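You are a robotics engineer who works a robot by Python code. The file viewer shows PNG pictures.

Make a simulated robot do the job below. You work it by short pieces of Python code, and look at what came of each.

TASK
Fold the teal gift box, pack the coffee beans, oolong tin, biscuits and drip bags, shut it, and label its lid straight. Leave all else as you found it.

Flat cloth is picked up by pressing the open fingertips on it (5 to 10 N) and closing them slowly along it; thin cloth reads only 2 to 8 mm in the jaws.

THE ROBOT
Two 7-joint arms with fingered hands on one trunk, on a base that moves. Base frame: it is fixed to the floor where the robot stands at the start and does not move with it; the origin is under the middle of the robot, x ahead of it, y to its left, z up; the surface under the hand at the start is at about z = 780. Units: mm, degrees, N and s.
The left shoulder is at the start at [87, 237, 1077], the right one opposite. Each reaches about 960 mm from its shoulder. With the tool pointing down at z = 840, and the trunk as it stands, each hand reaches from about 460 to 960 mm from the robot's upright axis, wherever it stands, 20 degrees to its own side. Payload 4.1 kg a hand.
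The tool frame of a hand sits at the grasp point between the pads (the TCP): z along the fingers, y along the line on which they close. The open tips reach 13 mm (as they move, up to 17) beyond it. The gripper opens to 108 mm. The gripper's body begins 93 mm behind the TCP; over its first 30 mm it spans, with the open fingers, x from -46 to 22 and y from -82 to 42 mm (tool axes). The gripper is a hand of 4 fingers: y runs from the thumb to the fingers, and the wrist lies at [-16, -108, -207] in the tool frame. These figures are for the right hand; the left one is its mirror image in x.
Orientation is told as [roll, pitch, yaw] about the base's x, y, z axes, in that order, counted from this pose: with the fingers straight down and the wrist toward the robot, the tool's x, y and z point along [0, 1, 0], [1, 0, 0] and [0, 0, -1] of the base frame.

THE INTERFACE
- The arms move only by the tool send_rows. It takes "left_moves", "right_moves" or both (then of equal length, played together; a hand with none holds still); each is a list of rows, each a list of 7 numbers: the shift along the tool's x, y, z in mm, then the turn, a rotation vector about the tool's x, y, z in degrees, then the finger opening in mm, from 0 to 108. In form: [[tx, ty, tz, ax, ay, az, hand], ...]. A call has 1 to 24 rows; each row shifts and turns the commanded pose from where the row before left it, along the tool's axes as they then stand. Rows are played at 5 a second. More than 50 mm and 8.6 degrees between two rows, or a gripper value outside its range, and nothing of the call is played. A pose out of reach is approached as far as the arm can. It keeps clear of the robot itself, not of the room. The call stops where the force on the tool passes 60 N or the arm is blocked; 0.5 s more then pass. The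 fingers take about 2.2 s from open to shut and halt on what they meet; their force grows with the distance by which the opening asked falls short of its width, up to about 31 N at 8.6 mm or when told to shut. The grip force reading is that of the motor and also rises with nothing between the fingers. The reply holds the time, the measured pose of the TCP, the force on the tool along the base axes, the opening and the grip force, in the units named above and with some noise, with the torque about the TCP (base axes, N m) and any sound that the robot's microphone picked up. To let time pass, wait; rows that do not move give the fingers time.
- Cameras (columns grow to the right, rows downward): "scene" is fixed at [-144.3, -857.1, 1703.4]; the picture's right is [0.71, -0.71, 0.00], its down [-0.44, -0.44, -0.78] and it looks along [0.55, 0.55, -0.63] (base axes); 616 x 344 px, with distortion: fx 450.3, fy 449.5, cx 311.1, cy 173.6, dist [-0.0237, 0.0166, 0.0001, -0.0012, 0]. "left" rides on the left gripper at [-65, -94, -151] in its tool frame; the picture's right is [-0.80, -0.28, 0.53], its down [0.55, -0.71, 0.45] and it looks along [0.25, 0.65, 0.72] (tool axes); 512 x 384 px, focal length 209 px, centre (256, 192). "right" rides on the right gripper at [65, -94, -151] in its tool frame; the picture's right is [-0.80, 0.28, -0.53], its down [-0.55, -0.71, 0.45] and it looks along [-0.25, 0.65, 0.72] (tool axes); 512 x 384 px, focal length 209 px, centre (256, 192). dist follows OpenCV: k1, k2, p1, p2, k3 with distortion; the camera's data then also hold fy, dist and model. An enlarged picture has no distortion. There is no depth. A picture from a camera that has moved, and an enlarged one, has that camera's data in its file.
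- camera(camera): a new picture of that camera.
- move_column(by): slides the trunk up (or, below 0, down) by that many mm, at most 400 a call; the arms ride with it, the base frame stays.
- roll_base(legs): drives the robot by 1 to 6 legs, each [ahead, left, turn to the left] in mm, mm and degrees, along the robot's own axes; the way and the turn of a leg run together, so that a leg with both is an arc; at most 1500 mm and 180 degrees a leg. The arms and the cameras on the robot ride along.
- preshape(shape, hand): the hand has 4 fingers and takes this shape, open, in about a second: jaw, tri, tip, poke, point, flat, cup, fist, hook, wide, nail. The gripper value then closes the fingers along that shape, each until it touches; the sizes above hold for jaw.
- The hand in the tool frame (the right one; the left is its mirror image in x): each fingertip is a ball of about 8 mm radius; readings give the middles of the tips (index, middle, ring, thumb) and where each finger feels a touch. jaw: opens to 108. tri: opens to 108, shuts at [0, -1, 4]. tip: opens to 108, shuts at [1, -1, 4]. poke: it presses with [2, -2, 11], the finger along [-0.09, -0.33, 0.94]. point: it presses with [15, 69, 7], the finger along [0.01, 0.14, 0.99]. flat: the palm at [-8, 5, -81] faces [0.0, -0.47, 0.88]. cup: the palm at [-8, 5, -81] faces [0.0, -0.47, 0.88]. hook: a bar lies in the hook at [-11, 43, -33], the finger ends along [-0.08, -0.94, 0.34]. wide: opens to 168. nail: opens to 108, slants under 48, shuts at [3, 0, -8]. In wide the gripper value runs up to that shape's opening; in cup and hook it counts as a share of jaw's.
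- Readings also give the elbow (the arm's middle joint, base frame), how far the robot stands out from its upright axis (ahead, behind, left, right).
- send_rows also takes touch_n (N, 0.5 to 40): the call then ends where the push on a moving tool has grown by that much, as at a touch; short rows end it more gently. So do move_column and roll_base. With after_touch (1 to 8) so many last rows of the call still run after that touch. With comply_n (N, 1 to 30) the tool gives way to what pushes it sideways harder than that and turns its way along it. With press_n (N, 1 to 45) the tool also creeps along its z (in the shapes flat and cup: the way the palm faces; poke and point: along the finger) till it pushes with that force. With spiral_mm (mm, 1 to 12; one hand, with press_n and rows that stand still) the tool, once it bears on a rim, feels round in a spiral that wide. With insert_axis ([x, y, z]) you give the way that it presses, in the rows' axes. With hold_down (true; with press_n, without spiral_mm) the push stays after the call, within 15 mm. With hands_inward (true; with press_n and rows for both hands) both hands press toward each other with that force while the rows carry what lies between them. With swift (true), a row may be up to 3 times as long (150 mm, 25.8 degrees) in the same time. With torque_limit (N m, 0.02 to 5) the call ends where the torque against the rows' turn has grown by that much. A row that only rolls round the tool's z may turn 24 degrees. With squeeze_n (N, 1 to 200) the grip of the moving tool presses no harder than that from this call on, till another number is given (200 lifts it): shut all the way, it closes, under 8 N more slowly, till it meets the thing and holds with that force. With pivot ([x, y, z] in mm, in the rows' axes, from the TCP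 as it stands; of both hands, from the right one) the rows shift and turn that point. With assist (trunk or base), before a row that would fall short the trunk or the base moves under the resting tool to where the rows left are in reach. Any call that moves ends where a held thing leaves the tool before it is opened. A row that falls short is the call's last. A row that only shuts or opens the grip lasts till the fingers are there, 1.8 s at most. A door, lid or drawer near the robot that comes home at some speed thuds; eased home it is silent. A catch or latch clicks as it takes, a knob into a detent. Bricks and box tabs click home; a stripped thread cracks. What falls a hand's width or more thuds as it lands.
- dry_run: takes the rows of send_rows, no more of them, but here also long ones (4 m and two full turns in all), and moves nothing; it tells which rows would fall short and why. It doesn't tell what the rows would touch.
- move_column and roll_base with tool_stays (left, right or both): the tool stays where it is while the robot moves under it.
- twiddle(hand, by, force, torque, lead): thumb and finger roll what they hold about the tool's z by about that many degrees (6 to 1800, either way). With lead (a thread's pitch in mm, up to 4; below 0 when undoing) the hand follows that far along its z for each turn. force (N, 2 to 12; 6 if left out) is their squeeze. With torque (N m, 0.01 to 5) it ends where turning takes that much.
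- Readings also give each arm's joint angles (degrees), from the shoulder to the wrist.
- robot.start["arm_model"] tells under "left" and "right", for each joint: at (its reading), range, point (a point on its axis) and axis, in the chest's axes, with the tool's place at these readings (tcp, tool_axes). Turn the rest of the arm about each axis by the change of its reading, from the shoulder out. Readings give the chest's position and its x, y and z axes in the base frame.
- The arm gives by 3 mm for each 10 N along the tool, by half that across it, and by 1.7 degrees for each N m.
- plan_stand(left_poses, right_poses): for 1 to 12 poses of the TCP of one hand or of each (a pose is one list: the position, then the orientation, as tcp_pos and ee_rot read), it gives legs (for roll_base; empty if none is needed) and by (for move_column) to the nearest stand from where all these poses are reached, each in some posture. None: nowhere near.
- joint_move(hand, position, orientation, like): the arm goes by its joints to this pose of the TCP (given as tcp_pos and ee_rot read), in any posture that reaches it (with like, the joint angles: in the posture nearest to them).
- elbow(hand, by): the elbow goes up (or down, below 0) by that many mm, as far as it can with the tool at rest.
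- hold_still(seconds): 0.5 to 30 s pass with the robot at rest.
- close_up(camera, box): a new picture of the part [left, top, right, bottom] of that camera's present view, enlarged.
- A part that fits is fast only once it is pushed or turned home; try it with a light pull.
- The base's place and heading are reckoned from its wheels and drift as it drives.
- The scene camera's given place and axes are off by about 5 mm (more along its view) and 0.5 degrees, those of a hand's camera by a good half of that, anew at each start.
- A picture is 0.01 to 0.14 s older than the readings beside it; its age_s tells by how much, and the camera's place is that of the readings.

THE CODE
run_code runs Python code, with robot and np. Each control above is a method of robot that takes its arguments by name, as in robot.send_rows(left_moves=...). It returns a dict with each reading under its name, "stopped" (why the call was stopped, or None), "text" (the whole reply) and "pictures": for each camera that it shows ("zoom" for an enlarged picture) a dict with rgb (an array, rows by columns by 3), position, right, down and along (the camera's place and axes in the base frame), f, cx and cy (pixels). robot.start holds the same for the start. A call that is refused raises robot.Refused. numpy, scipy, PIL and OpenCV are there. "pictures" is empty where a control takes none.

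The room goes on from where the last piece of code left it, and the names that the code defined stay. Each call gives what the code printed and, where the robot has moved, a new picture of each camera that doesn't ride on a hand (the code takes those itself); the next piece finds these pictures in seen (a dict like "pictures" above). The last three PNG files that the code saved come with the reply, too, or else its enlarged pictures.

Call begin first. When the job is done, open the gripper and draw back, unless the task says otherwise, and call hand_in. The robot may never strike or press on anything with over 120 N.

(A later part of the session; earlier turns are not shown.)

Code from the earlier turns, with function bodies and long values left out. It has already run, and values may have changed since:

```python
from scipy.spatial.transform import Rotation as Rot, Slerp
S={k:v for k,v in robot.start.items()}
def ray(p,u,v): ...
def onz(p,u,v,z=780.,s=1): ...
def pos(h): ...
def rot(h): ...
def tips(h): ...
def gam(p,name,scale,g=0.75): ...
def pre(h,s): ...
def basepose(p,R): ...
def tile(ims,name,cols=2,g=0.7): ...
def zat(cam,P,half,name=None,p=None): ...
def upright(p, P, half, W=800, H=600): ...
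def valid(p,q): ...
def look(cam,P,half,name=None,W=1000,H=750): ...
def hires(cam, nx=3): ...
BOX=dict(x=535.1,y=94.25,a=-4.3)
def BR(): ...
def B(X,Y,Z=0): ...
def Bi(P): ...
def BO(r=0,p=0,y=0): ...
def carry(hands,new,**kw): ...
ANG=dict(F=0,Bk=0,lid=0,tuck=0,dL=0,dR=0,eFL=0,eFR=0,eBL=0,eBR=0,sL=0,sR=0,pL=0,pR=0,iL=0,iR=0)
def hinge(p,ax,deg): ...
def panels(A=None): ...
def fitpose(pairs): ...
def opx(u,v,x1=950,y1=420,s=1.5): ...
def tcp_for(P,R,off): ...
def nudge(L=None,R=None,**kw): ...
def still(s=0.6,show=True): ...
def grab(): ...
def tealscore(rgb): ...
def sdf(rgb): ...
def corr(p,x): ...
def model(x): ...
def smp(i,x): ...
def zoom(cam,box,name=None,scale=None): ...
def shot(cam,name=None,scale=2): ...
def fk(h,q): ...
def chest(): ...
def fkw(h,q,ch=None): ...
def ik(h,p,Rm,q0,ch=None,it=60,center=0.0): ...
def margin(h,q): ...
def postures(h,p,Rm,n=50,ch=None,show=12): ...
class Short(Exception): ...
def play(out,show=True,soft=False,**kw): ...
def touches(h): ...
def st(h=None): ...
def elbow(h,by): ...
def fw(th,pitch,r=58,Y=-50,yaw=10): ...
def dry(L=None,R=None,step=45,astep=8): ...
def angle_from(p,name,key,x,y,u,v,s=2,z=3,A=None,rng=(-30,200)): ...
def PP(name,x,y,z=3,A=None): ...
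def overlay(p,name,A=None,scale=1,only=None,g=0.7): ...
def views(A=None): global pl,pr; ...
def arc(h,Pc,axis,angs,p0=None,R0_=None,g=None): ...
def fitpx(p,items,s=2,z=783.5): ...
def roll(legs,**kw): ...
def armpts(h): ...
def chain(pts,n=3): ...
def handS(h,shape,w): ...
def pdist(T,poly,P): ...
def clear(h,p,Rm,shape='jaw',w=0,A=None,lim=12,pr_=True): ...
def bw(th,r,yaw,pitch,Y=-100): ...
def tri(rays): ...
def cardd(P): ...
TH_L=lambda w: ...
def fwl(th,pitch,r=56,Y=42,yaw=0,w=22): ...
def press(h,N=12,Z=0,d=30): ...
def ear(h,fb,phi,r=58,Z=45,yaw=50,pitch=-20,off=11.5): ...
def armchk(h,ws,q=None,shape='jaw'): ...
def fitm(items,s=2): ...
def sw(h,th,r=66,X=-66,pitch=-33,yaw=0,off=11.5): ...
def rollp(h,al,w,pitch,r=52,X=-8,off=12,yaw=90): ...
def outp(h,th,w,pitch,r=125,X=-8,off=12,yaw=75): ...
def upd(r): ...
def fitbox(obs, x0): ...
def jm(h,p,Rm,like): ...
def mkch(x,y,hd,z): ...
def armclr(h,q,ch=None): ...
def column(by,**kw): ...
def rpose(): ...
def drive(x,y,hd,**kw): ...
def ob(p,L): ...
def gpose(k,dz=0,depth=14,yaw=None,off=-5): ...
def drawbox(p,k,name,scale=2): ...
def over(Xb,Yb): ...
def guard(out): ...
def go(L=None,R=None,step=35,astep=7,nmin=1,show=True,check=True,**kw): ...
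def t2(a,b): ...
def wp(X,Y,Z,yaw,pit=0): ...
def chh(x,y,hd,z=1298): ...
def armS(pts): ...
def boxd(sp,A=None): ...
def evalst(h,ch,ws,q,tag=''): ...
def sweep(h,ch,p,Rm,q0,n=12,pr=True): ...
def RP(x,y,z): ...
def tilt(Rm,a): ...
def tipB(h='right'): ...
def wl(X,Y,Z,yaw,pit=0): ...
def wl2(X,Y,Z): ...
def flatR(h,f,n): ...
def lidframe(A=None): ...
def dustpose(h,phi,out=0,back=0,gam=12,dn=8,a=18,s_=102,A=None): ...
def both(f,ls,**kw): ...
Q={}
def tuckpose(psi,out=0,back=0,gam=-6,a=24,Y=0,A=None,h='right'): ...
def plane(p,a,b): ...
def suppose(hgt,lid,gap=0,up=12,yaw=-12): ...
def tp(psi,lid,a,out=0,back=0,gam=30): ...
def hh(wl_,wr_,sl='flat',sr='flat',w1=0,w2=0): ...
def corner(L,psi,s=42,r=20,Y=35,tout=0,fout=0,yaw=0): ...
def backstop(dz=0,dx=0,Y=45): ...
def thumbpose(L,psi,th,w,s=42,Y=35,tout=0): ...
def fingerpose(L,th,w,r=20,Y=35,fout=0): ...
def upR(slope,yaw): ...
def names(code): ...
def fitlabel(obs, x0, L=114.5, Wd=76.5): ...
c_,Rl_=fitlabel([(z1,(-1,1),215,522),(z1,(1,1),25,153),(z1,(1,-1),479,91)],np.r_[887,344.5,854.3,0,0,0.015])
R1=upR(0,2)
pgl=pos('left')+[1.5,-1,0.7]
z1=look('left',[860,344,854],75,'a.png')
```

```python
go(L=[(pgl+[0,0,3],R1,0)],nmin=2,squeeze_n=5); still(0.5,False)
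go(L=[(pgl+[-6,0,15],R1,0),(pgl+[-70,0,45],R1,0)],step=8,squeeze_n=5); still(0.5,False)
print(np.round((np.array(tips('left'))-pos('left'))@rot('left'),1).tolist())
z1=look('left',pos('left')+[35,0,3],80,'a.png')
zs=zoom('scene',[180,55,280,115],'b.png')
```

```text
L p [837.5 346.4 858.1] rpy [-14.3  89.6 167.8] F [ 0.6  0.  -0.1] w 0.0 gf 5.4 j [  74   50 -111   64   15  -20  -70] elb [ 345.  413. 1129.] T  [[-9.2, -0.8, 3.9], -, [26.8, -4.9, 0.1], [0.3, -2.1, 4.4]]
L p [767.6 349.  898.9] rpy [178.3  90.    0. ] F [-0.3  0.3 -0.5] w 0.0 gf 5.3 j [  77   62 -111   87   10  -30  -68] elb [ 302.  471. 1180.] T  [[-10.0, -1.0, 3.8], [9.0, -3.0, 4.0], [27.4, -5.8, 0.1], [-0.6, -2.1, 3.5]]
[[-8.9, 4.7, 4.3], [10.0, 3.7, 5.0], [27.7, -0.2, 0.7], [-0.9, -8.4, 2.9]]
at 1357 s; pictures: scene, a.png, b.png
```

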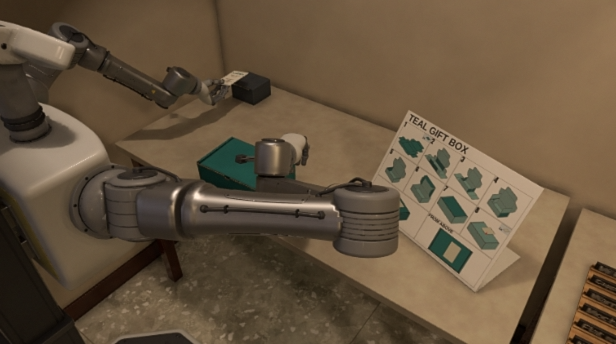

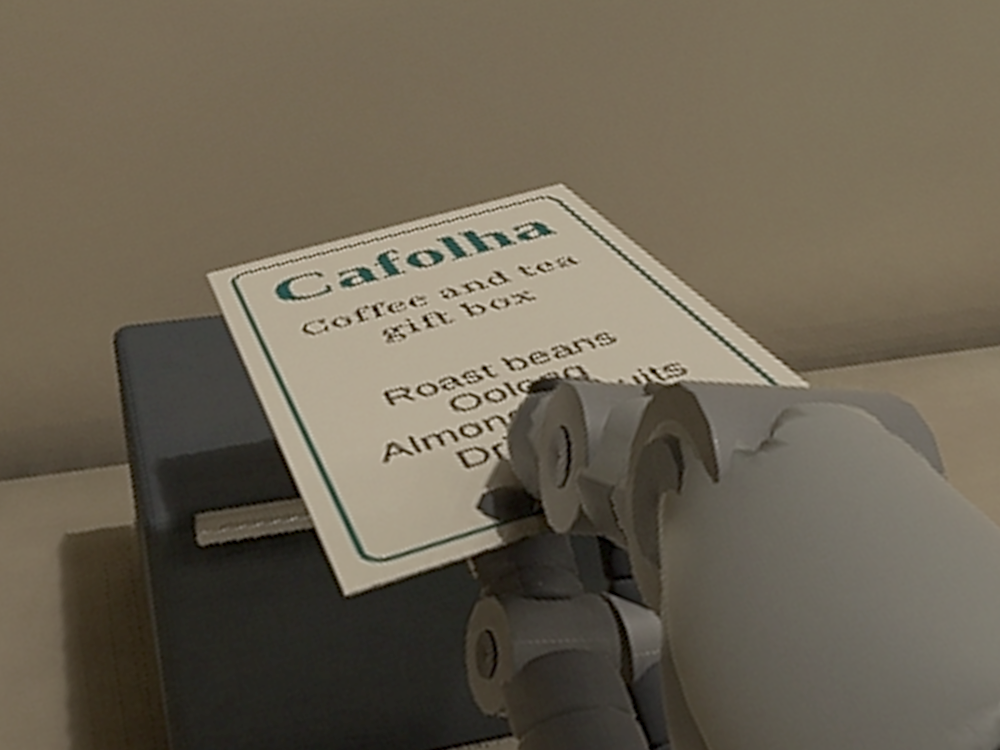

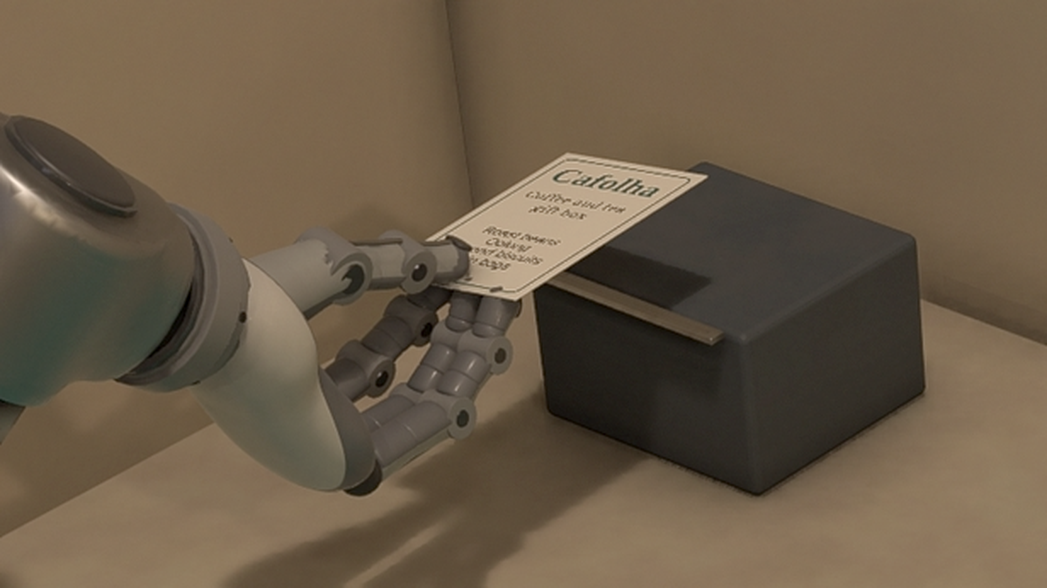

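```python
c_,Rl_=fitlabel([(z1,(-1,1),345,597),(z1,(1,1),206,273),(z1,(1,-1),562,183)],np.r_[pos('left')+[50,0,5],0,0,0.03])
LT=(rot('left').T@(c_-pos('left')),rot('left').T@Rl_); print(LT[0].round(1))
def labelpose(sig,dz=0,dX=0,dY=0,da=0,zl=78.5):
    # far edge middle on the lid at X=58,Y=-20; slope sig (far end down)
    Rw=BR()@Rot.from_euler('ZY',[da,sig],degrees=True).as_matrix()
    E=B(58+dX,-20+dY,zl+dz); c=E-Rw@[57.25,0,0]; Rt=Rw@LT[1].T
    return (c-Rt@LT[0],Rt,0)
for sig in (12,14,16,18,20):
    w=labelpose(sig); print(sig,Bi(w[0]).round()); clear('left',w[0],w[1],'jaw',0,ANG,lim=15)
wP=labelpose(18)
RpinR=BO(0,-25,62); pinw=(tcp_for(B(48,-20,92),RpinR,[0,8,4]),RpinR,0)
for stx in [(-170,-150,0,1166),(-200,-100,0,1200),(-150,-200,10,1166),(-120,-200,10,1260)]:
    ch=chh(*stx); print(stx)
    evalst('left',ch,[labelpose(0,dz=60)[:2],wP[:2]],np.array(S['left_joint angles']),'L')
    evalst('right',ch,[pinw[:2]],np.array([50,35,-70,90,40,-40,20.]),'R')
```

```text
centre [818.  347.8 901.7] ypr [ 2.97 -2.43 -8.36] rms 0.0
[ 2.6 -2.9 50.3]
12 [-47. -16. 101.]
  clr l idx/F:-4 idx/lid:-4 idx/tuck:-3 mid/F:-9 mid/lid:-8 mid/tuck:-5 ring/F:-9 ring/lid:-8 ring/tuck:-6
14 [-46. -16. 104.]
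  clr l idx/F:0 idx/lid:0 idx/tuck:2 mid/F:-7 mid/lid:-5 mid/tuck:-4 ring/F:-6 ring/lid:-5 ring/tuck:-3
16 [-45. -16. 108.]
  clr l idx/F:4 idx/lid:4 idx/tuck:7 mid/F:-2 mid/lid:-1 mid/tuck:0 ring/F:-1 ring/lid:0 ring/tuck:1
18 [-44. -16. 112.]
  clr l idx/F:9 idx/lid:9 idx/tuck:11 mid/F:3 mid/lid:3 mid/tuck:4 ring/F:4 ring/lid:4 ring/tuck:6
20 [-43. -16. 115.]
  clr l idx/F:14 idx/lid:13 mid/F:7 mid/lid:7 mid/tuck:9 ring/F:8 ring/lid:8 ring/tuck:10
(-170, -150, 0, 1166)
    L [  85   43 -113  127   21  -86  -60] e0.000 mg 17 card 458 box 139 elb [ 272.  230. 1187.]
    L [  88   45 -108  124   43  -73  -70] e0.000 mg 20 card 441 box 133 elb [ 269.  234. 1214.]
    R [ 66  29 -70  83  70 -23   1] e0.000 mg 52 card 239 box 81 elb [ 267. -474. 1052.]
(-200, -100, 0, 1200)
    L [  83   34 -111  115   23  -84  -60] e0.000 mg 29 card 458 box 139 elb [ 258.  228. 1191.]
    L [  86   36 -107  113   44  -72  -72] e0.000 mg 31 card 441 box 133 elb [ 258.  233. 1215.]
    R [ 68  31 -75  76  98 -18 -24] e0.000 mg 54 card 239 box 81 elb [ 242. -435. 1108.]
(-150, -200, 10, 1166)
    L [  86   39 -113  125   18  -81  -64] e0.000 mg 19 card 458 box 139 elb [ 232.  230. 1185.]
    L [  90   40 -109  122   42  -69  -75] e0.000 mg 22 card 441 box 133 elb [ 233.  225. 1218.]
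    R [ 55  35 -62  93  49 -29  18] e0.000 mg 51 card 237 box 81 elb [ 310. -507. 1012.]
(-120, -200, 10, 1260)
    L [  73   35 -115  119    7  -84  -63] e0.000 mg 25 card 458 box 139 elb [ 250.  229. 1186.]
    L [  77   37 -111  118   29  -72  -72] e0.000 mg 26 card 441 box 133 elb [ 258.  229. 1219.]
    R [ 47  31 -65  89  39 -23  19] e0.000 mg 54 card 239 box 81 elb [ 306. -501. 1048.]
at 1357 s; pictures: none, as the robot has not moved
```

```python
go(L=[((740,320,960),R1,0)],step=15,show=False)
drive(-200,-100,0); column(50)
pre('right','point')
w=[((520,150,990),labelpose(8,dz=100)[1],0),labelpose(15,dz=50)]
armchk('left',w+[labelpose(19)])
go(L=w,step=18,astep=4)
wr=[((470,-190,980),(0,-15,50),104)]
armchk('right',wr,shape='point'); go(R=wr)
z1=look('left',B(10,-10,90),160,'a.png')
z2=look('right',B(10,-10,90),170,'b.png')
```

```text
robot [-198.  -96.] -0.5 [826.0, 289.0, 588.0, 655.0] None
chest [-191.  -97. 1219.] None
right point w 0.1 [[14.9, 73.4, -2.9], [-10.2, -8.4, -54.6], [-27.7, -12.0, -64.2], [11.6, 37.4, -29.0]]
   q [  94   60 -121  119   30  -57  -73] e0.000 mg 25 card 523 tbl 266 lwall 207 bwall 504 elb [ 199.  361. 1318.]
   q [  94   35 -114  117   44  -70  -63] e0.000 mg 27 card 373 tbl - lwall 352 bwall 558 elb [ 271.  216. 1283.]
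   q [  91   34 -115  113   45  -66  -65] e0.000 mg 31 card 361 tbl 195 lwall 357 bwall 554 elb [ 274.  211. 1259.]
L p [461.3 -34.3 934.5] rpy [-23.5  70.7 157.5] F [ 0.1  0.5 -0.8] w 0.0 gf 4.9 j [  94   36 -114  118   44  -71  -62] elb [ 271.  217. 1281.] T  [[-9.9, 0.2, 4.0], [8.4, -2.5, 3.7], [26.5, -5.4, 0.6], [-0.2, -2.6, 2.5]]
   q [  87   61 -107  110   27  -13   70] e0.000 mg 34 card 285 tbl 293 lwall 762 bwall 523 elb [ 191. -572. 1283.]
R p [ 470.9 -191.   980.3] rpy [  0.1 -15.   49.9] F [ 0.4 -0.2 -0.2] w 0.1 gf 0.0 j [  87   61 -107  110   27  -13   70] elb [ 191. -573. 1284.] T -
at 1371 s; pictures: scene, a.png, b.png
```

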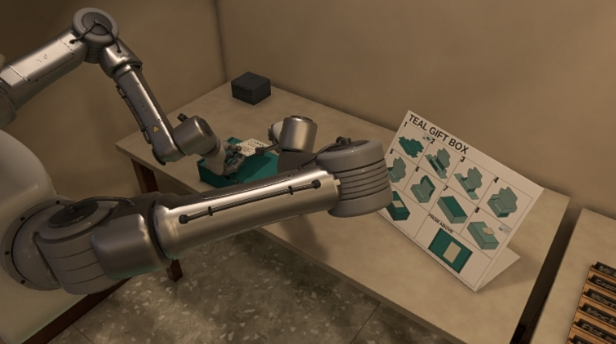

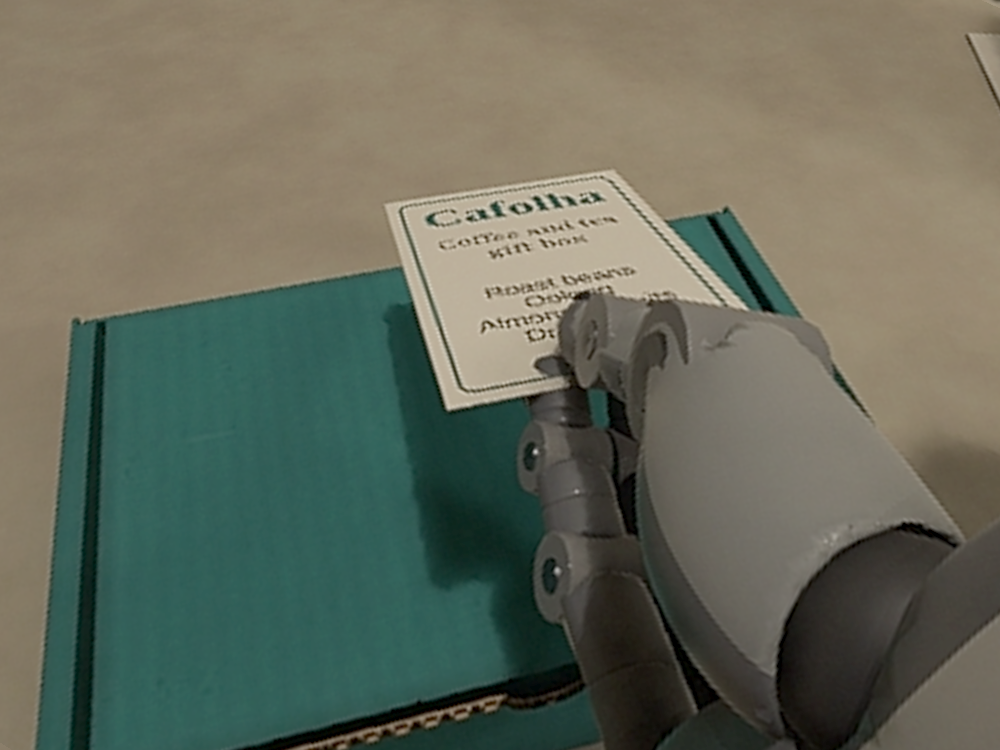

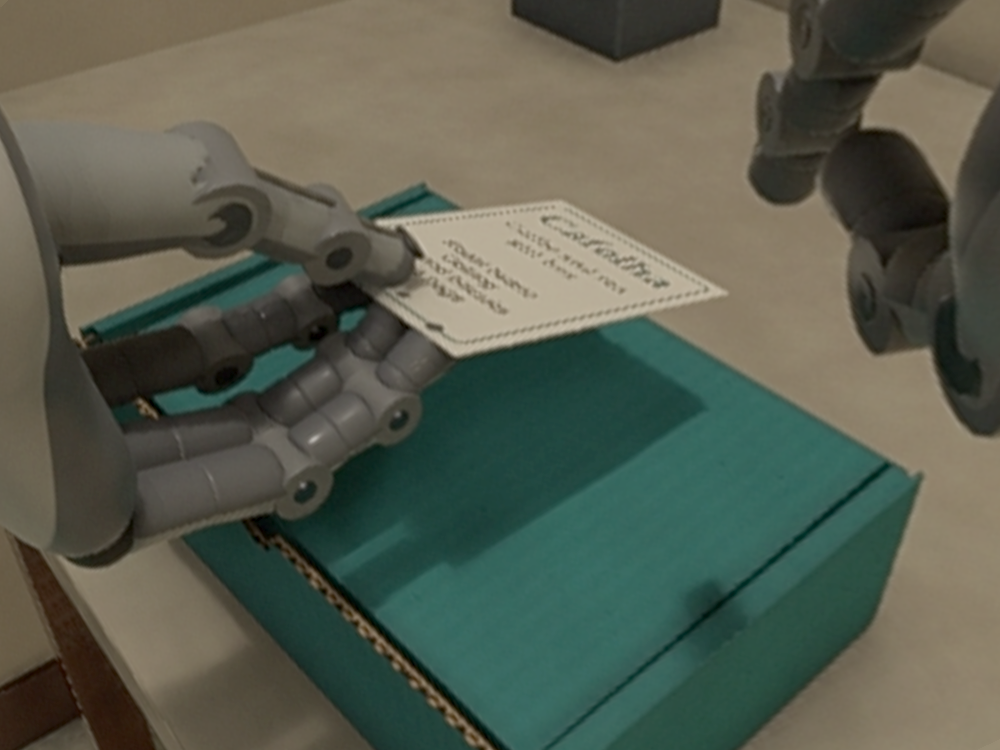

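```python
for n,a,b in [('boxBL',(74,317),(424,183)),('boxBR',(728,205),(922,473)),('lidBR',(707,214),(889,463)),('labBL',(384,204),(562,199)),('labBR',(614,168),(729,295))]:
    P,e=t2(a,b); Q[n]=Bi(P); print(n,Bi(P).round(1),e)
print('L',[Bi(onz(z1,u,v,z)).round(1) for u,v,z in [(106,320,858.5),(707,214,858.5),(88,749,853.5),(240,749,853),(580,661,853),(74,317,858.5),(728,205,858.5)]])
print('R',[Bi(onz(z2,u,v,z)).round(1) for u,v,z in [(889,463,858.5),(545,748,853.5),(645,317,858.5),(424,183,858.5),(922,473,858.5)]])
c_,Rl_=fitlabel([(z1,(-1,1),447,412),(z1,(1,1),384,204),(z1,(1,-1),614,168)],np.r_[pos('left')+[50,0,-12],0,0.26,0.05])
print(Bi(c_+Rl_@[57.25,0,0]).round(1),(rot('left').T@(c_-pos('left'))).round(1),np.degrees(Rot.from_matrix(LT[1].T@rot('left').T@Rl_).as_rotvec()).round(2))
c2,R2=fitlabel([(z2,(-1,-1),455,358),(z2,(1,1),562,199),(z2,(1,-1),729,295)],np.r_[pos('left')+[50,0,-12],0,0.26,0.05])
print(Bi(c2+R2@[57.25,0,0]).round(1))
```

```text
boxBL [ 87.9 130.5  75.3] [0.7, 0.7]
boxBR [  88.6 -126.3   76.3] [1.0, 1.0]
lidBR [  85.9 -116.1   75.4] [0.7, 0.7]
labBL [ 61.6  15.7 125.8] [1.5, 1.5]
labBR [ 60.2 -61.8 125.9] [0.8, 0.8]
L [array([ 78.9, 117.7,  78.5]), array([  81.4, -113.7,   78.5]), array([-70.9, 117.5,  73.5]), array([-80.1,  80.4,  73. ]), array([-79.4,  -9.7,  73. ]), array([ 83.2, 128.9,  78.5]), array([  84.6, -124.3,   78.5])]
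R [array([  83.7, -117.3,   78.5]), array([ -69.2, -116.5,   73.5]), array([84. , -9.8, 78.5]), array([ 85.5, 126.7,  78.5]), array([  87.6, -127. ,   78.5])]
centre [510.3 -35.7 922.8] ypr [ 2.41 15.55 -0.47] rms 0.0
[ 56.9 -22.3 127.5] [ 2.8 -4.  50.7] [-0.12  0.49 -0.84]
centre [513.5 -37.8 923.9] ypr [ 2.51 15.97  0.76] rms 0.0
[ 59.9 -24.5 128.2]
at 1371 s; pictures: none, as the robot has not moved
```

```python
BOX.update(x=510.6,y=-11.9,a=3.35)
c_,Rl_=fitlabel([(z1,(-1,1),447,412),(z1,(1,1),384,204),(z1,(1,-1),614,168),(z2,(-1,-1),455,358),(z2,(1,1),562,199),(z2,(1,-1),729,295)],np.r_[pos('left')+[50,0,-12],0,0.26,0.05])
LT=(rot('left').T@(c_-pos('left')),rot('left').T@Rl_); print(LT[0].round(1))
go(L=[labelpose(19,dz=10,zl=76)],step=8,astep=2); still(0.5,False)
go(R=[((510,-150,930),(0,-15,55),104)],show=False)
z1=look('left',B(10,-10,80),150,'a.png')
z2=look('right',B(10,-10,90),150,'b.png')
```

```text
centre [513.9 -36.2 921. ] ypr [ 2.36 15.18 -0.77] rms 0.98
[ 3.5 -3.4 54.7]
L p [463.6 -30.  903.5] rpy [-21.9  66.9 159.6] F [ 0.1 -0.6  0.8] w 0.0 gf 5.1 j [  92   34 -114  115   46  -68  -65] elb [ 269.  212. 1266.] T  [[-10.6, 0.3, 4.0], [9.7, -3.0, 4.4], [27.2, -5.6, 0.1], [0.3, -1.9, 3.1]]
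at 1374 s; pictures: scene, a.png, b.png
```

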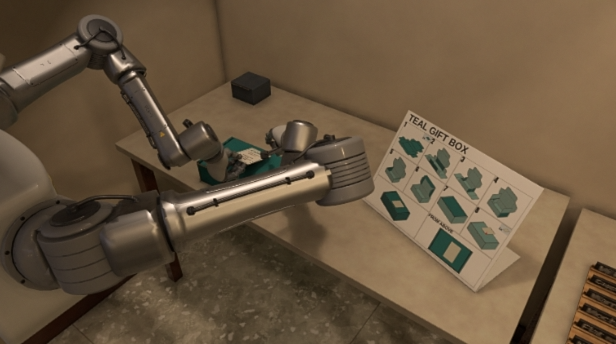

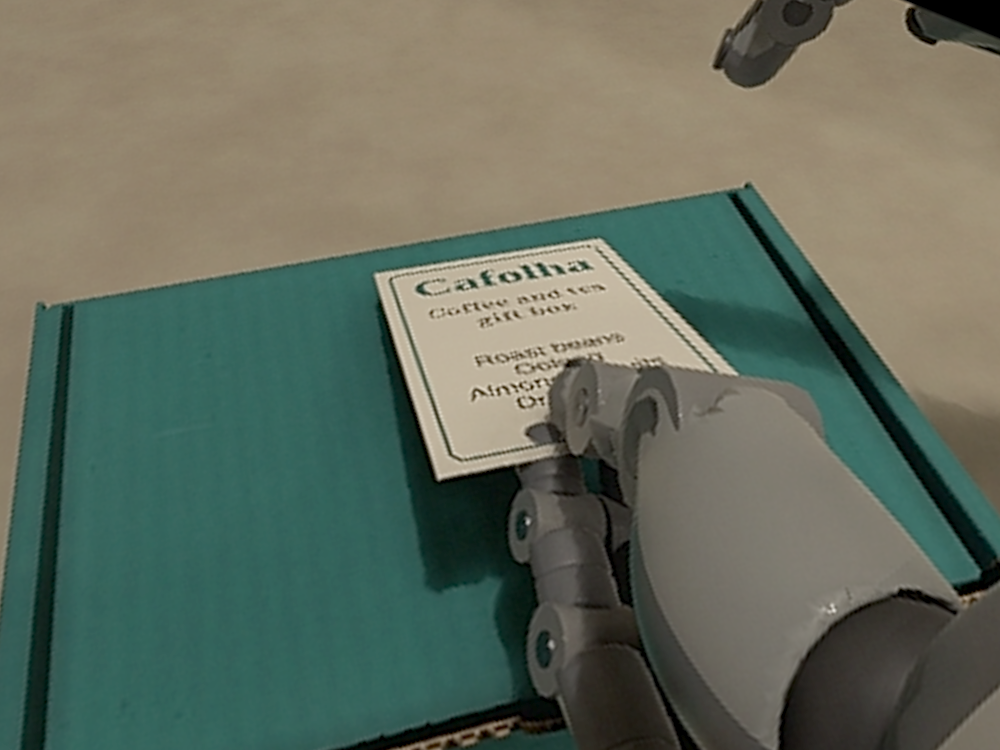

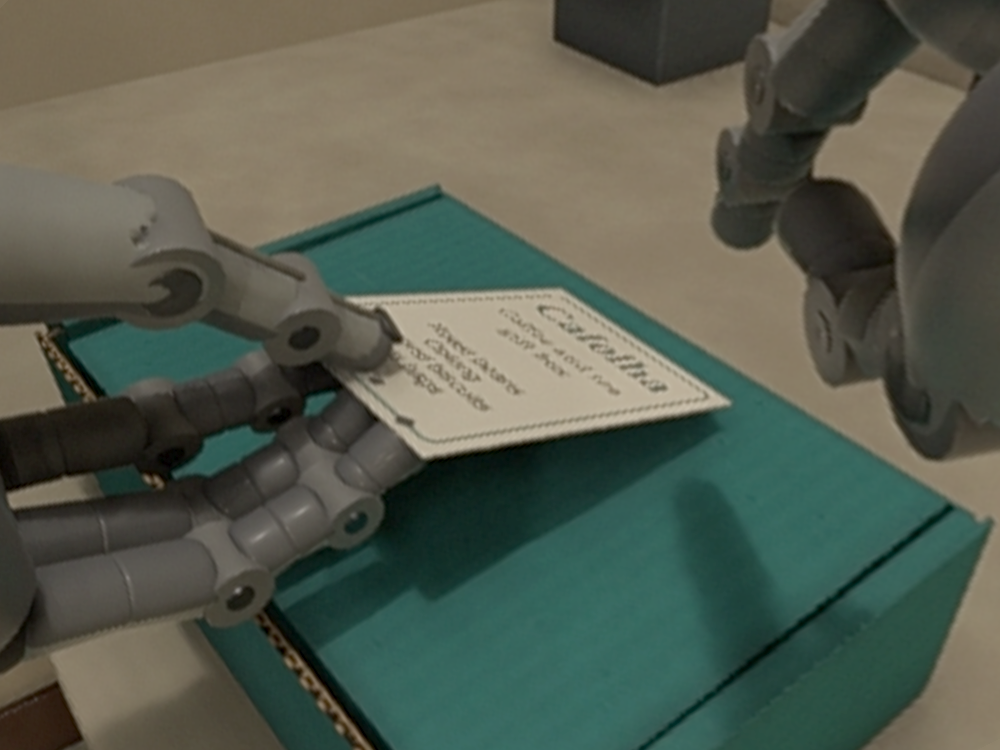

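```python
for n,a,b in [('boxBL',(38,302),(437,183)),('boxBR',(750,182),(992,520)),('lidBL',(73,304),(442,194)),('lidBR',(727,193),(948,504)),('labBL',(373,273),(561,289)),('labBR',(599,237),(734,405))]:
    P,e=t2(a,b); Q[n]=Bi(P); print(n,Bi(P).round(1),e)
ang=lambda a,b: np.degrees(np.arctan2(b[0]-a[0],a[1]-b[1]))
print('lid back',ang(Q['lidBL'],Q['lidBR']),'box',ang(Q['boxBL'],Q['boxBR']),'label',ang(Q['labBL'],Q['labBR']))
c_,Rl_=fitlabel([(z1,(-1,1),438,481),(z1,(1,1),373,273),(z1,(1,-1),599,237)],np.r_[pos('left')+[50,0,-12],0,0.26,0.05])
c2,R2=fitlabel([(z2,(-1,-1),424,460),(z2,(1,1),561,289),(z2,(1,-1),734,405)],np.r_[pos('left')+[50,0,-12],0,0.26,0.05])
```

```text
boxBL [ 85.8 129.6  74.5] [0.5, 0.5]
boxBR [  86.6 -129.5   74.3] [0.7, 0.7]
lidBL [ 79.9 117.6  76.1] [0.5, 0.5]
lidBR [  83.  -118.4   73.9] [0.8, 0.8]
labBL [60.  19.9 85.2] [0.8, 0.8]
labBR [ 60.5 -58.4  83.1] [0.6, 0.6]
lid back 0.7687962182218432 box 0.17260692367121439 label 0.36241944870711723
centre [512.8 -30.  885.9] ypr [ 3.47 18.72  0.93] rms 0.0
centre [512.7 -36.8 889.8] ypr [ 3.63 19.77  1.29] rms 0.0
at 1374 s; pictures: none, as the robot has not moved
```

```python
p=pos('left').copy(); Rm=rot('left').copy(); ex=BR()[:,0]
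E=B(60,-19.3,84); Rr=Rot.from_rotvec(ex*np.radians(-1.0)).as_matrix()
pL=E+Rr@(p-E)+[0,0,-9.5]; RL=Rr@Rm
r=go(L=[(pL,RL,0)],step=2,touch_n=2); still(0.5,False); st('left')
def wpin(X,Y,Z): 
    Rm=BO(0,-15,55); return (tcp_for(B(X,Y,Z),Rm,[15,68,0.]),Rm,104)
print(hh((pos('left'),rot('left')),wpin(49,-19,88),'jaw','point'))
go(R=[wpin(49,-22,125),wpin(49,-19,103)],step=12); print(tipB())
z1=look('left',B(20,-15,80),120,'a.png')
z2=look('right',B(10,-15,85),120,'b.png')
```

```text
L p [463.7 -28.5 891.9] rpy [-19.1  67.4 162.1] F [ 0.4 -0.4  0.8] w 0.0 gf 4.6 j [  91   35 -115  114   45  -68  -64] elb [ 269.  218. 1258.] T  [[-10.3, -0.4, 3.8], [9.0, -3.0, 4.4], [27.8, -4.9, 0.4], [0.0, -2.3, 2.6]]
L p [463.6 -28.6 891.9] rpy [-19.1  67.4 162.1] F [-0.1  0.  -0.1] w 0.0 gf 4.4 j [  91   35 -115  114   44  -68  -64] elb [ 269.  218. 1258.] T  [[-10.2, -0.3, 3.4], [9.8, -2.3, 4.3], [27.2, -4.3, 0.4], [0.1, -2.6, 3.3]]
59.0
R p [538.  -91.4 867.3] rpy [ -0.3 -14.9  58.3] F [-0.2 -0.7  0.2] w 0.1 gf 0.1 j [  80   38 -108   82   31   -1   62] elb [ 254. -458. 1196.] T -
[ 47.9 -18.7 104.2]
at 1379 s; pictures: scene, a.png, b.png
```

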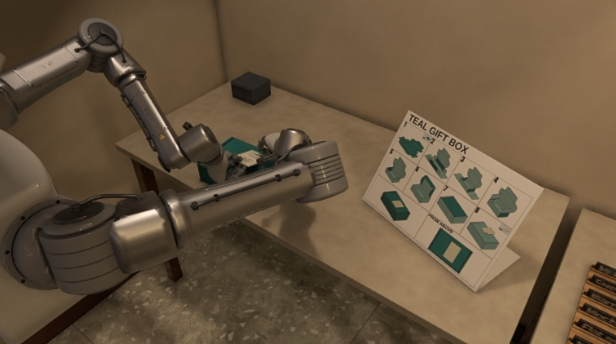

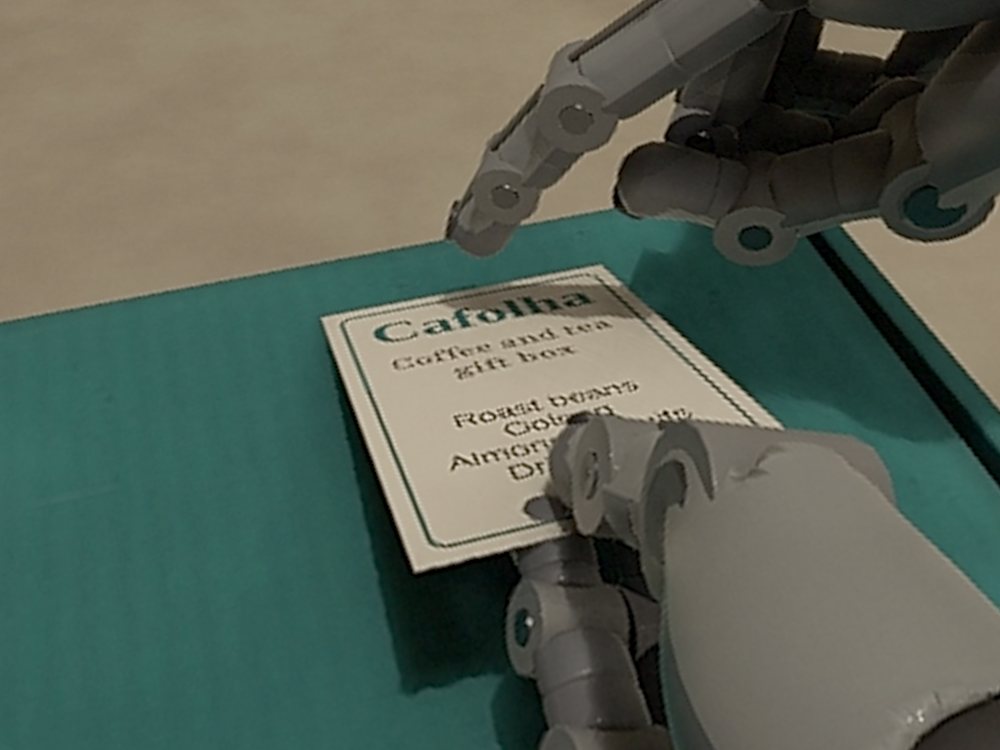

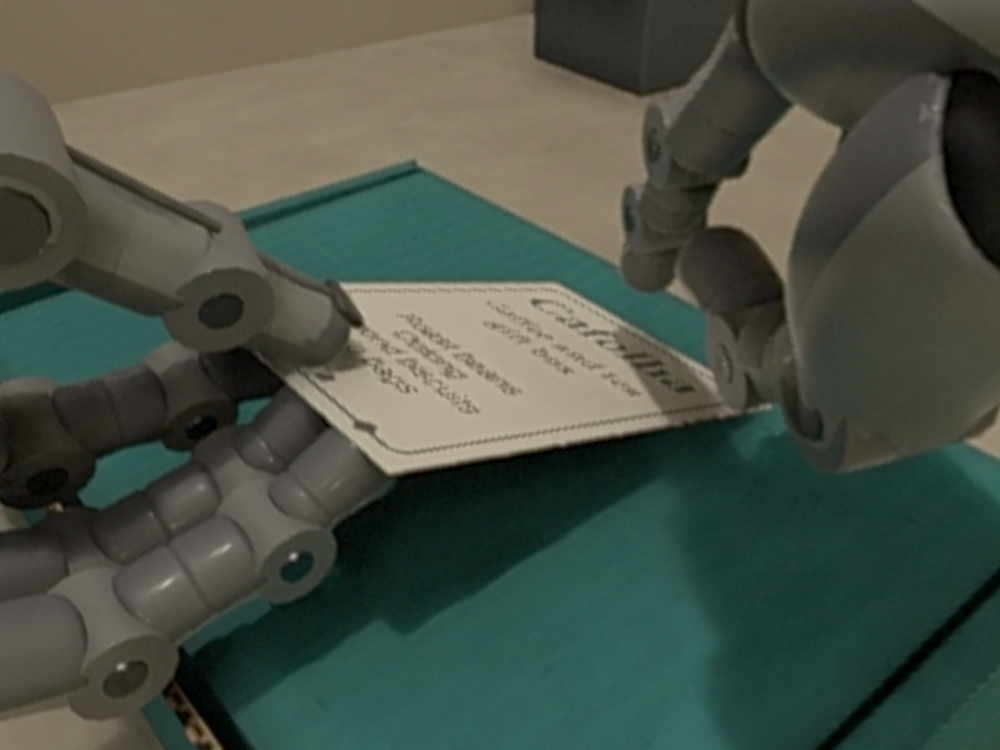

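```python
def chk(p,lab,lid,z=854.5):
    a,b=[Bi(onz(p,*uv,z)) for uv in lab]; c,d=[Bi(onz(p,*uv,z+0.7)) for uv in lid]
    print('label edge',a.round(1),b.round(1),'ang %.2f'%ang(a,b),'| lid edge',c.round(1),d.round(1),'ang %.2f'%ang(c,d))
chk(z1,[(321,317),(601,264)],[(0,323),(613,209)])
r=go(R=[wpin(50,-19,84)],step=2,touch_n=1.5); print(tipB()); still(0.5)
z1=look('left',B(20,-15,80),120,'a.png')
z2=look('right',B(10,-15,85),120,'b.png')
```

```text
label edge [59.1 22.1 74.5] [ 58.4 -55.6  74.5] ang -0.49 | lid edge [ 79.9 102.1  75.2] [ 80.2 -67.4  75.2] ang 0.09
R p [540.6 -93.8 848.1] rpy [  0.4 -15.2  58.2] F [-0.5  0.9  0.8] w 103.5 gf 0.0 j [  78   36 -108   79   31    1   61] elb [ 255. -453. 1179.] T  [[16.2, 64.3, 4.0], -, -, -]
  STOPPED: stopped in row 11 (right hand): the force on the tool changed by as mu
[ 50.4 -21.4  85.5]
L p [463.4 -28.2 892. ] rpy [-19.1  67.4 162.1] F [0.1 0.6 1. ] w 0.0 gf 5.0 j [  91   35 -115  114   44  -68  -64] elb [ 269.  218. 1258.] T  [[-9.6, -0.2, 4.1], [7.8, -2.9, 3.9], [27.3, -4.7, -1.4], [0.1, -1.9, 4.2]]
R p [540.7 -93.7 848.5] rpy [  0.4 -15.2  58.2] F [0.1 0.4 1.3] w 103.5 gf 0.0 j [  78   36 -108   79   31    1   61] elb [ 255. -453. 1179.] T  [[15.7, 64.6, 5.0], -, -, -]
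at 1382 s; pictures: scene, a.png, b.png
```

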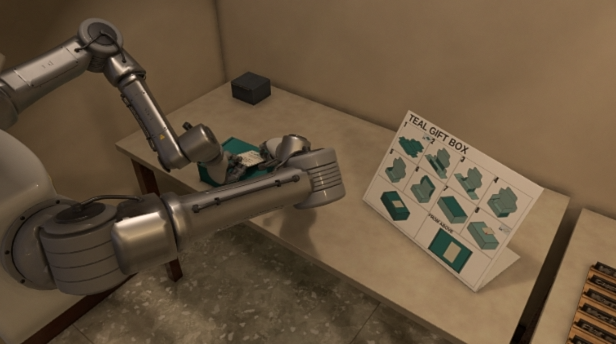

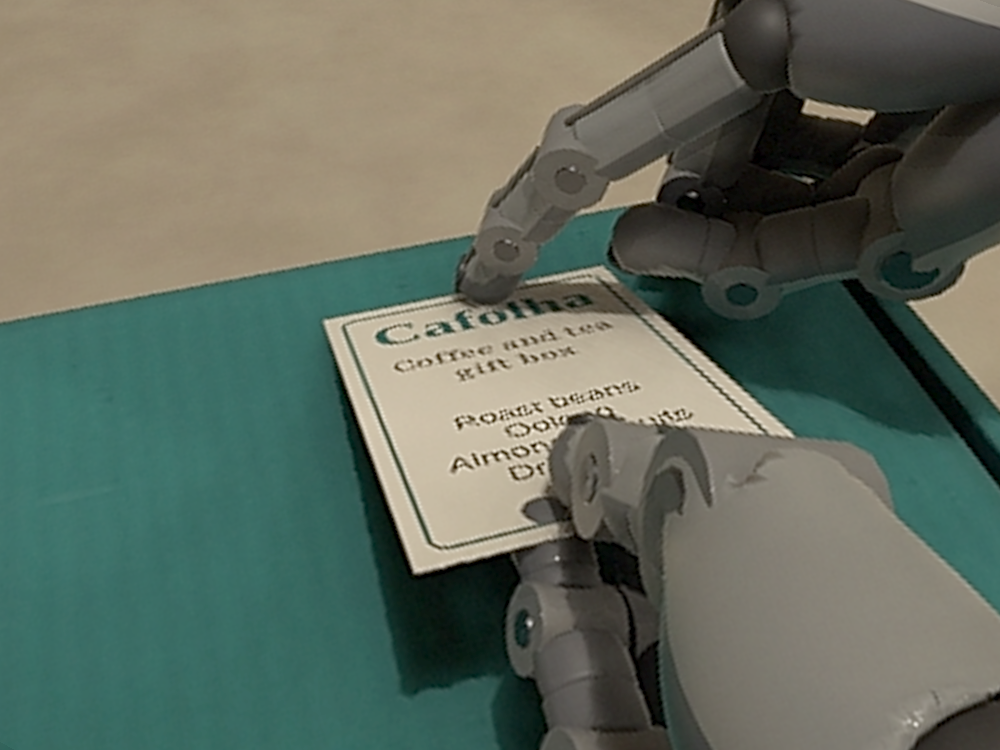

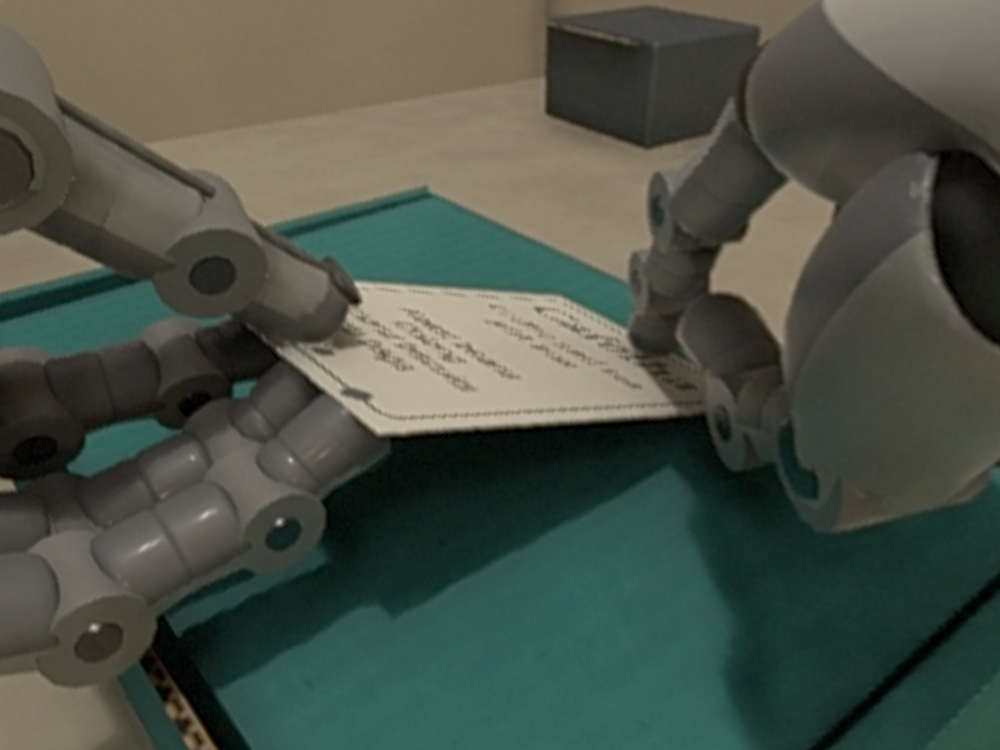

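```python
go(R=[(pos('right')+[0,0,-3.2],rot('right'),104)],step=1.5); 
p=pos('left').copy(); Rm=rot('left').copy()
go(L=[(p+[0,0,2.5],Rm,9)],nmin=4,show=False); still(0.6,False); st()
z2=look('right',B(10,-15,85),120,'c.png')
go(L=[(p+[0,0,3]-ex*32,Rm,9)],step=2.5); still(0.5)
z1=look('left',B(0,-15,80),130,'a.png')
z2=look('right',B(10,-15,85),120,'b.png')
```

```text
R p [541.4 -92.6 848.4] rpy [  0.3 -15.6  58. ] F [0.  0.2 4. ] w 0.0 gf 0.0 j [  78   36 -107   79   30    1   61] elb [ 253. -455. 1176.] T  [[16.3, 65.8, 5.5], -, -, -]
L p [464.2 -28.2 895.1] rpy [-19.1  67.4 162.1] F [ 0.7 -0.2 -0.5] w 9.0 gf 0.0 j [  91   35 -115  114   45  -68  -64] elb [ 272.  218. 1259.] T -
R p [541.3 -92.1 848.2] rpy [  0.3 -15.6  58. ] F [ 0.7 -0.3  3. ] w 103.3 gf 0.0 j [  78   36 -107   79   30    1   61] elb [ 253. -455. 1176.] T  [[15.5, 65.2, 4.8], -, -, -]
L p [431.4 -31.4 897. ] rpy [-19.1  67.4 162.1] F [-0.7  0.4  0. ] w 9.1 gf 0.0 j [  91   35 -115  120   43  -71  -60] elb [ 272.  220. 1257.] T -
L p [431.6 -31.2 896.8] rpy [-19.1  67.4 162.1] F [-0.4 -1.2 -0.1] w 9.1 gf 0.1 j [  91   35 -115  120   43  -71  -60] elb [ 272.  220. 1257.] T -
R p [540.  -93.6 846.7] rpy [  0.3 -15.5  58.1] F [-1.1 -0.8  2.9] w 0.1 gf 0.0 j [  78   36 -107   79   30    1   61] elb [ 255. -450. 1175.] T  [[14.5, 66.2, 6.1], -, -, -]
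at 1390 s; pictures: scene, c.png, a.png, b.png
```

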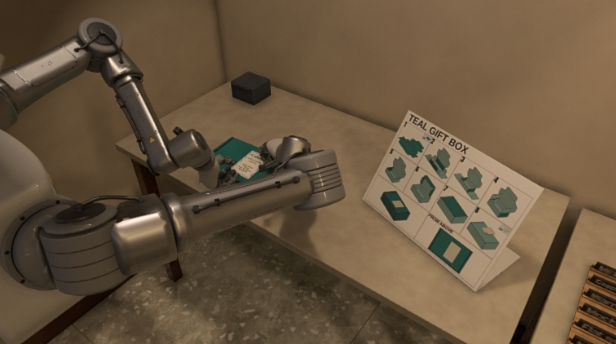

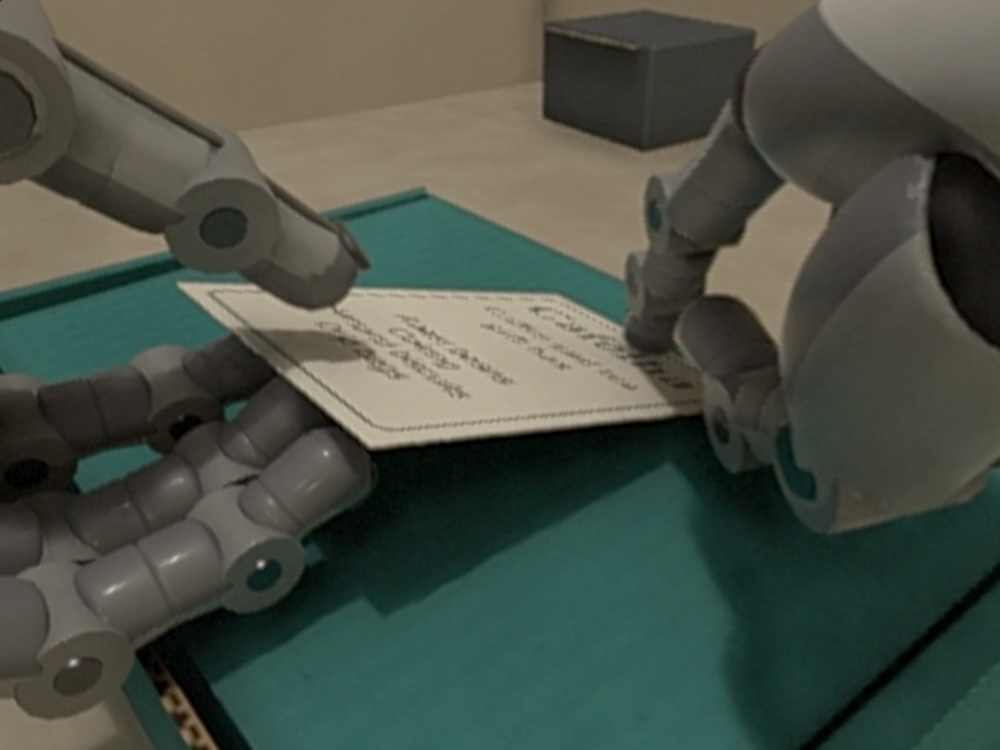

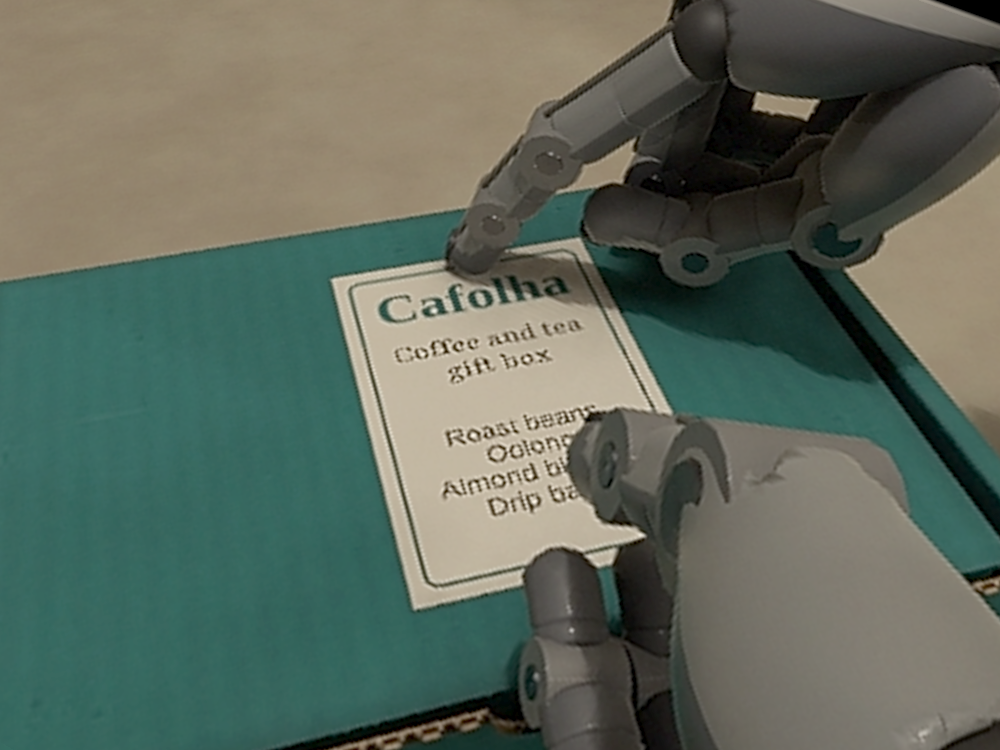

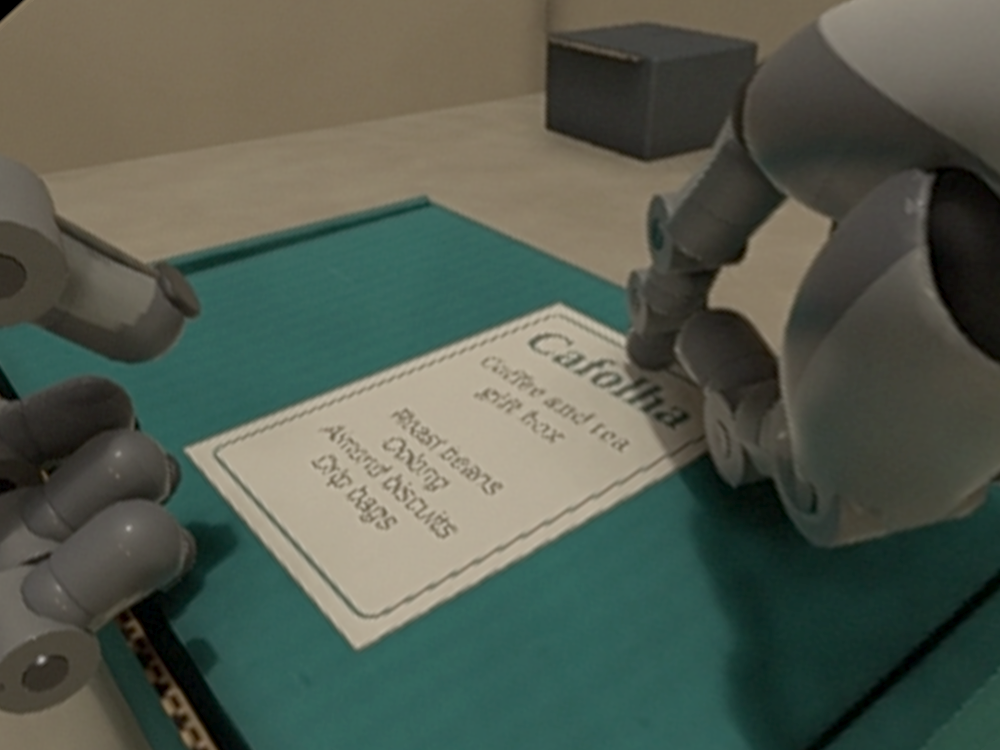

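```python
chk(z1,[(331,279),(580,237)],[(0,282),(585,190)])
go(L=[(pos('left')+[-15,20,40],rot('left'),20),((400,20,985),upR(40,3),20)],step=20)
z1=look('left',B(0,-5,75),175,'a.png')
```

```text
label edge [58.3 20.8 74.5] [ 58.3 -57.   74.5] ang 0.01 | lid edge [ 82.  114.9  75.2] [ 81.4 -66.5  75.2] ang -0.20
L p [399.5  19.8 983.5] rpy [   0.    49.8 -177. ] F [0.2 0.1 0.2] w 18.2 gf 0.0 j [ 102   52 -106  128   77  -62  -77] elb [ 225.  301. 1356.] T -
at 1392 s; pictures: scene, a.png
```

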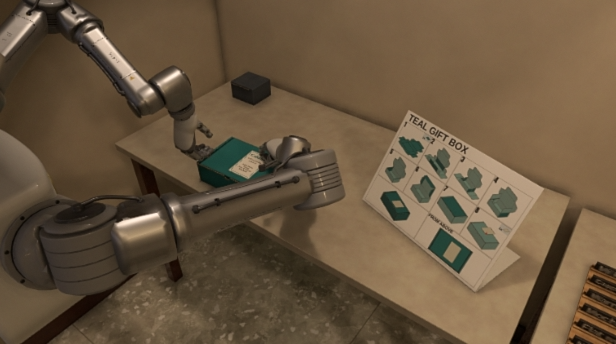

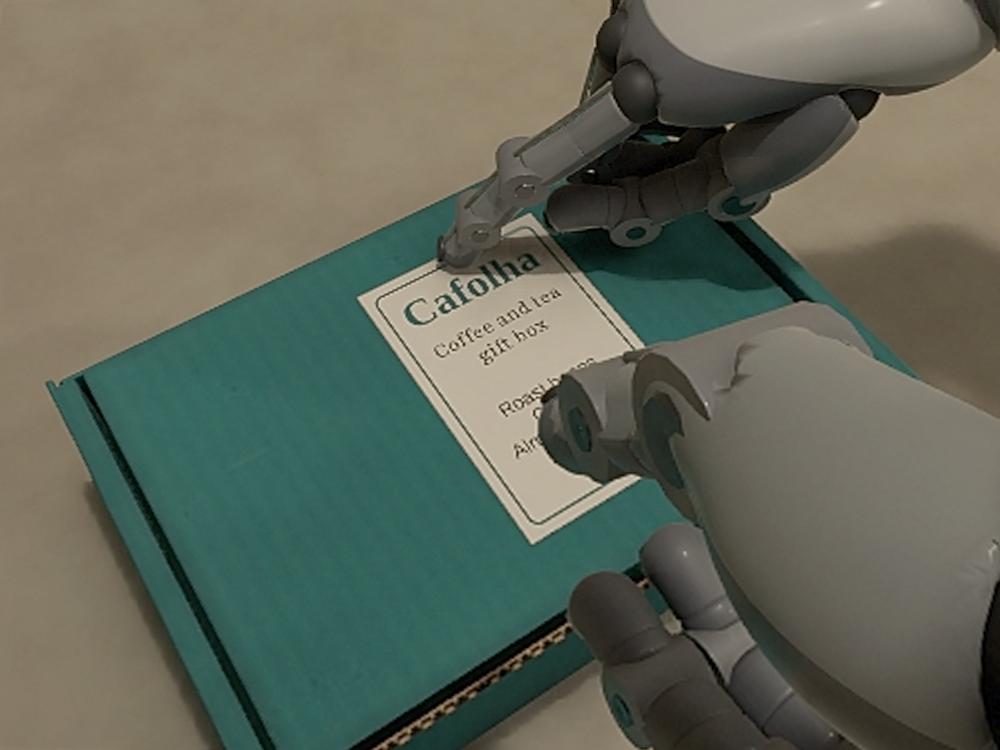

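```python
def onlid(p,u,v):
    o,d=ray(p,u,v); z=854.5
    for i in range(4):
        P=Bi(o+d*(z-o[2])/d[2]); z=780+75.5-(83-P[0])*0.038
    return P
L_=[onlid(z1,*uv) for uv in [(357,297),(532,213),(532,545)]]; D_=[onlid(z1,*uv) for uv in [(82,377),(470,186),(277,749),(352,749),(565,612)]]
print(np.round(L_,1),np.round(D_,1))
a2=lambda a,b: np.degrees(np.arctan2(a[1]-b[1],a[0]-b[0]))
print('label far',ang(L_[0],L_[1]),'side',a2(L_[0],L_[2]),'| lid back',ang(D_[0],D_[1]),'side',a2(D_[0],D_[2]),'front',ang(D_[3],D_[4]))
```

```text
[[ 58.   20.1  74.5]
 [ 57.  -57.2  74.5]
 [-57.6  20.4  70.2]] [[ 79.  117.7  75.3]
 [ 81.7 -44.1  75.4]
 [-69.6 117.   69.7]
 [-81.3  99.   69.3]
 [-81.3  24.2  69.3]]
label far -0.7533956284843492 side -0.11416475885777842 | lid back 0.949259166235378 side 0.27831924374938843 front -0.03824394030483284
at 1392 s; pictures: none, as the robot has not moved
```

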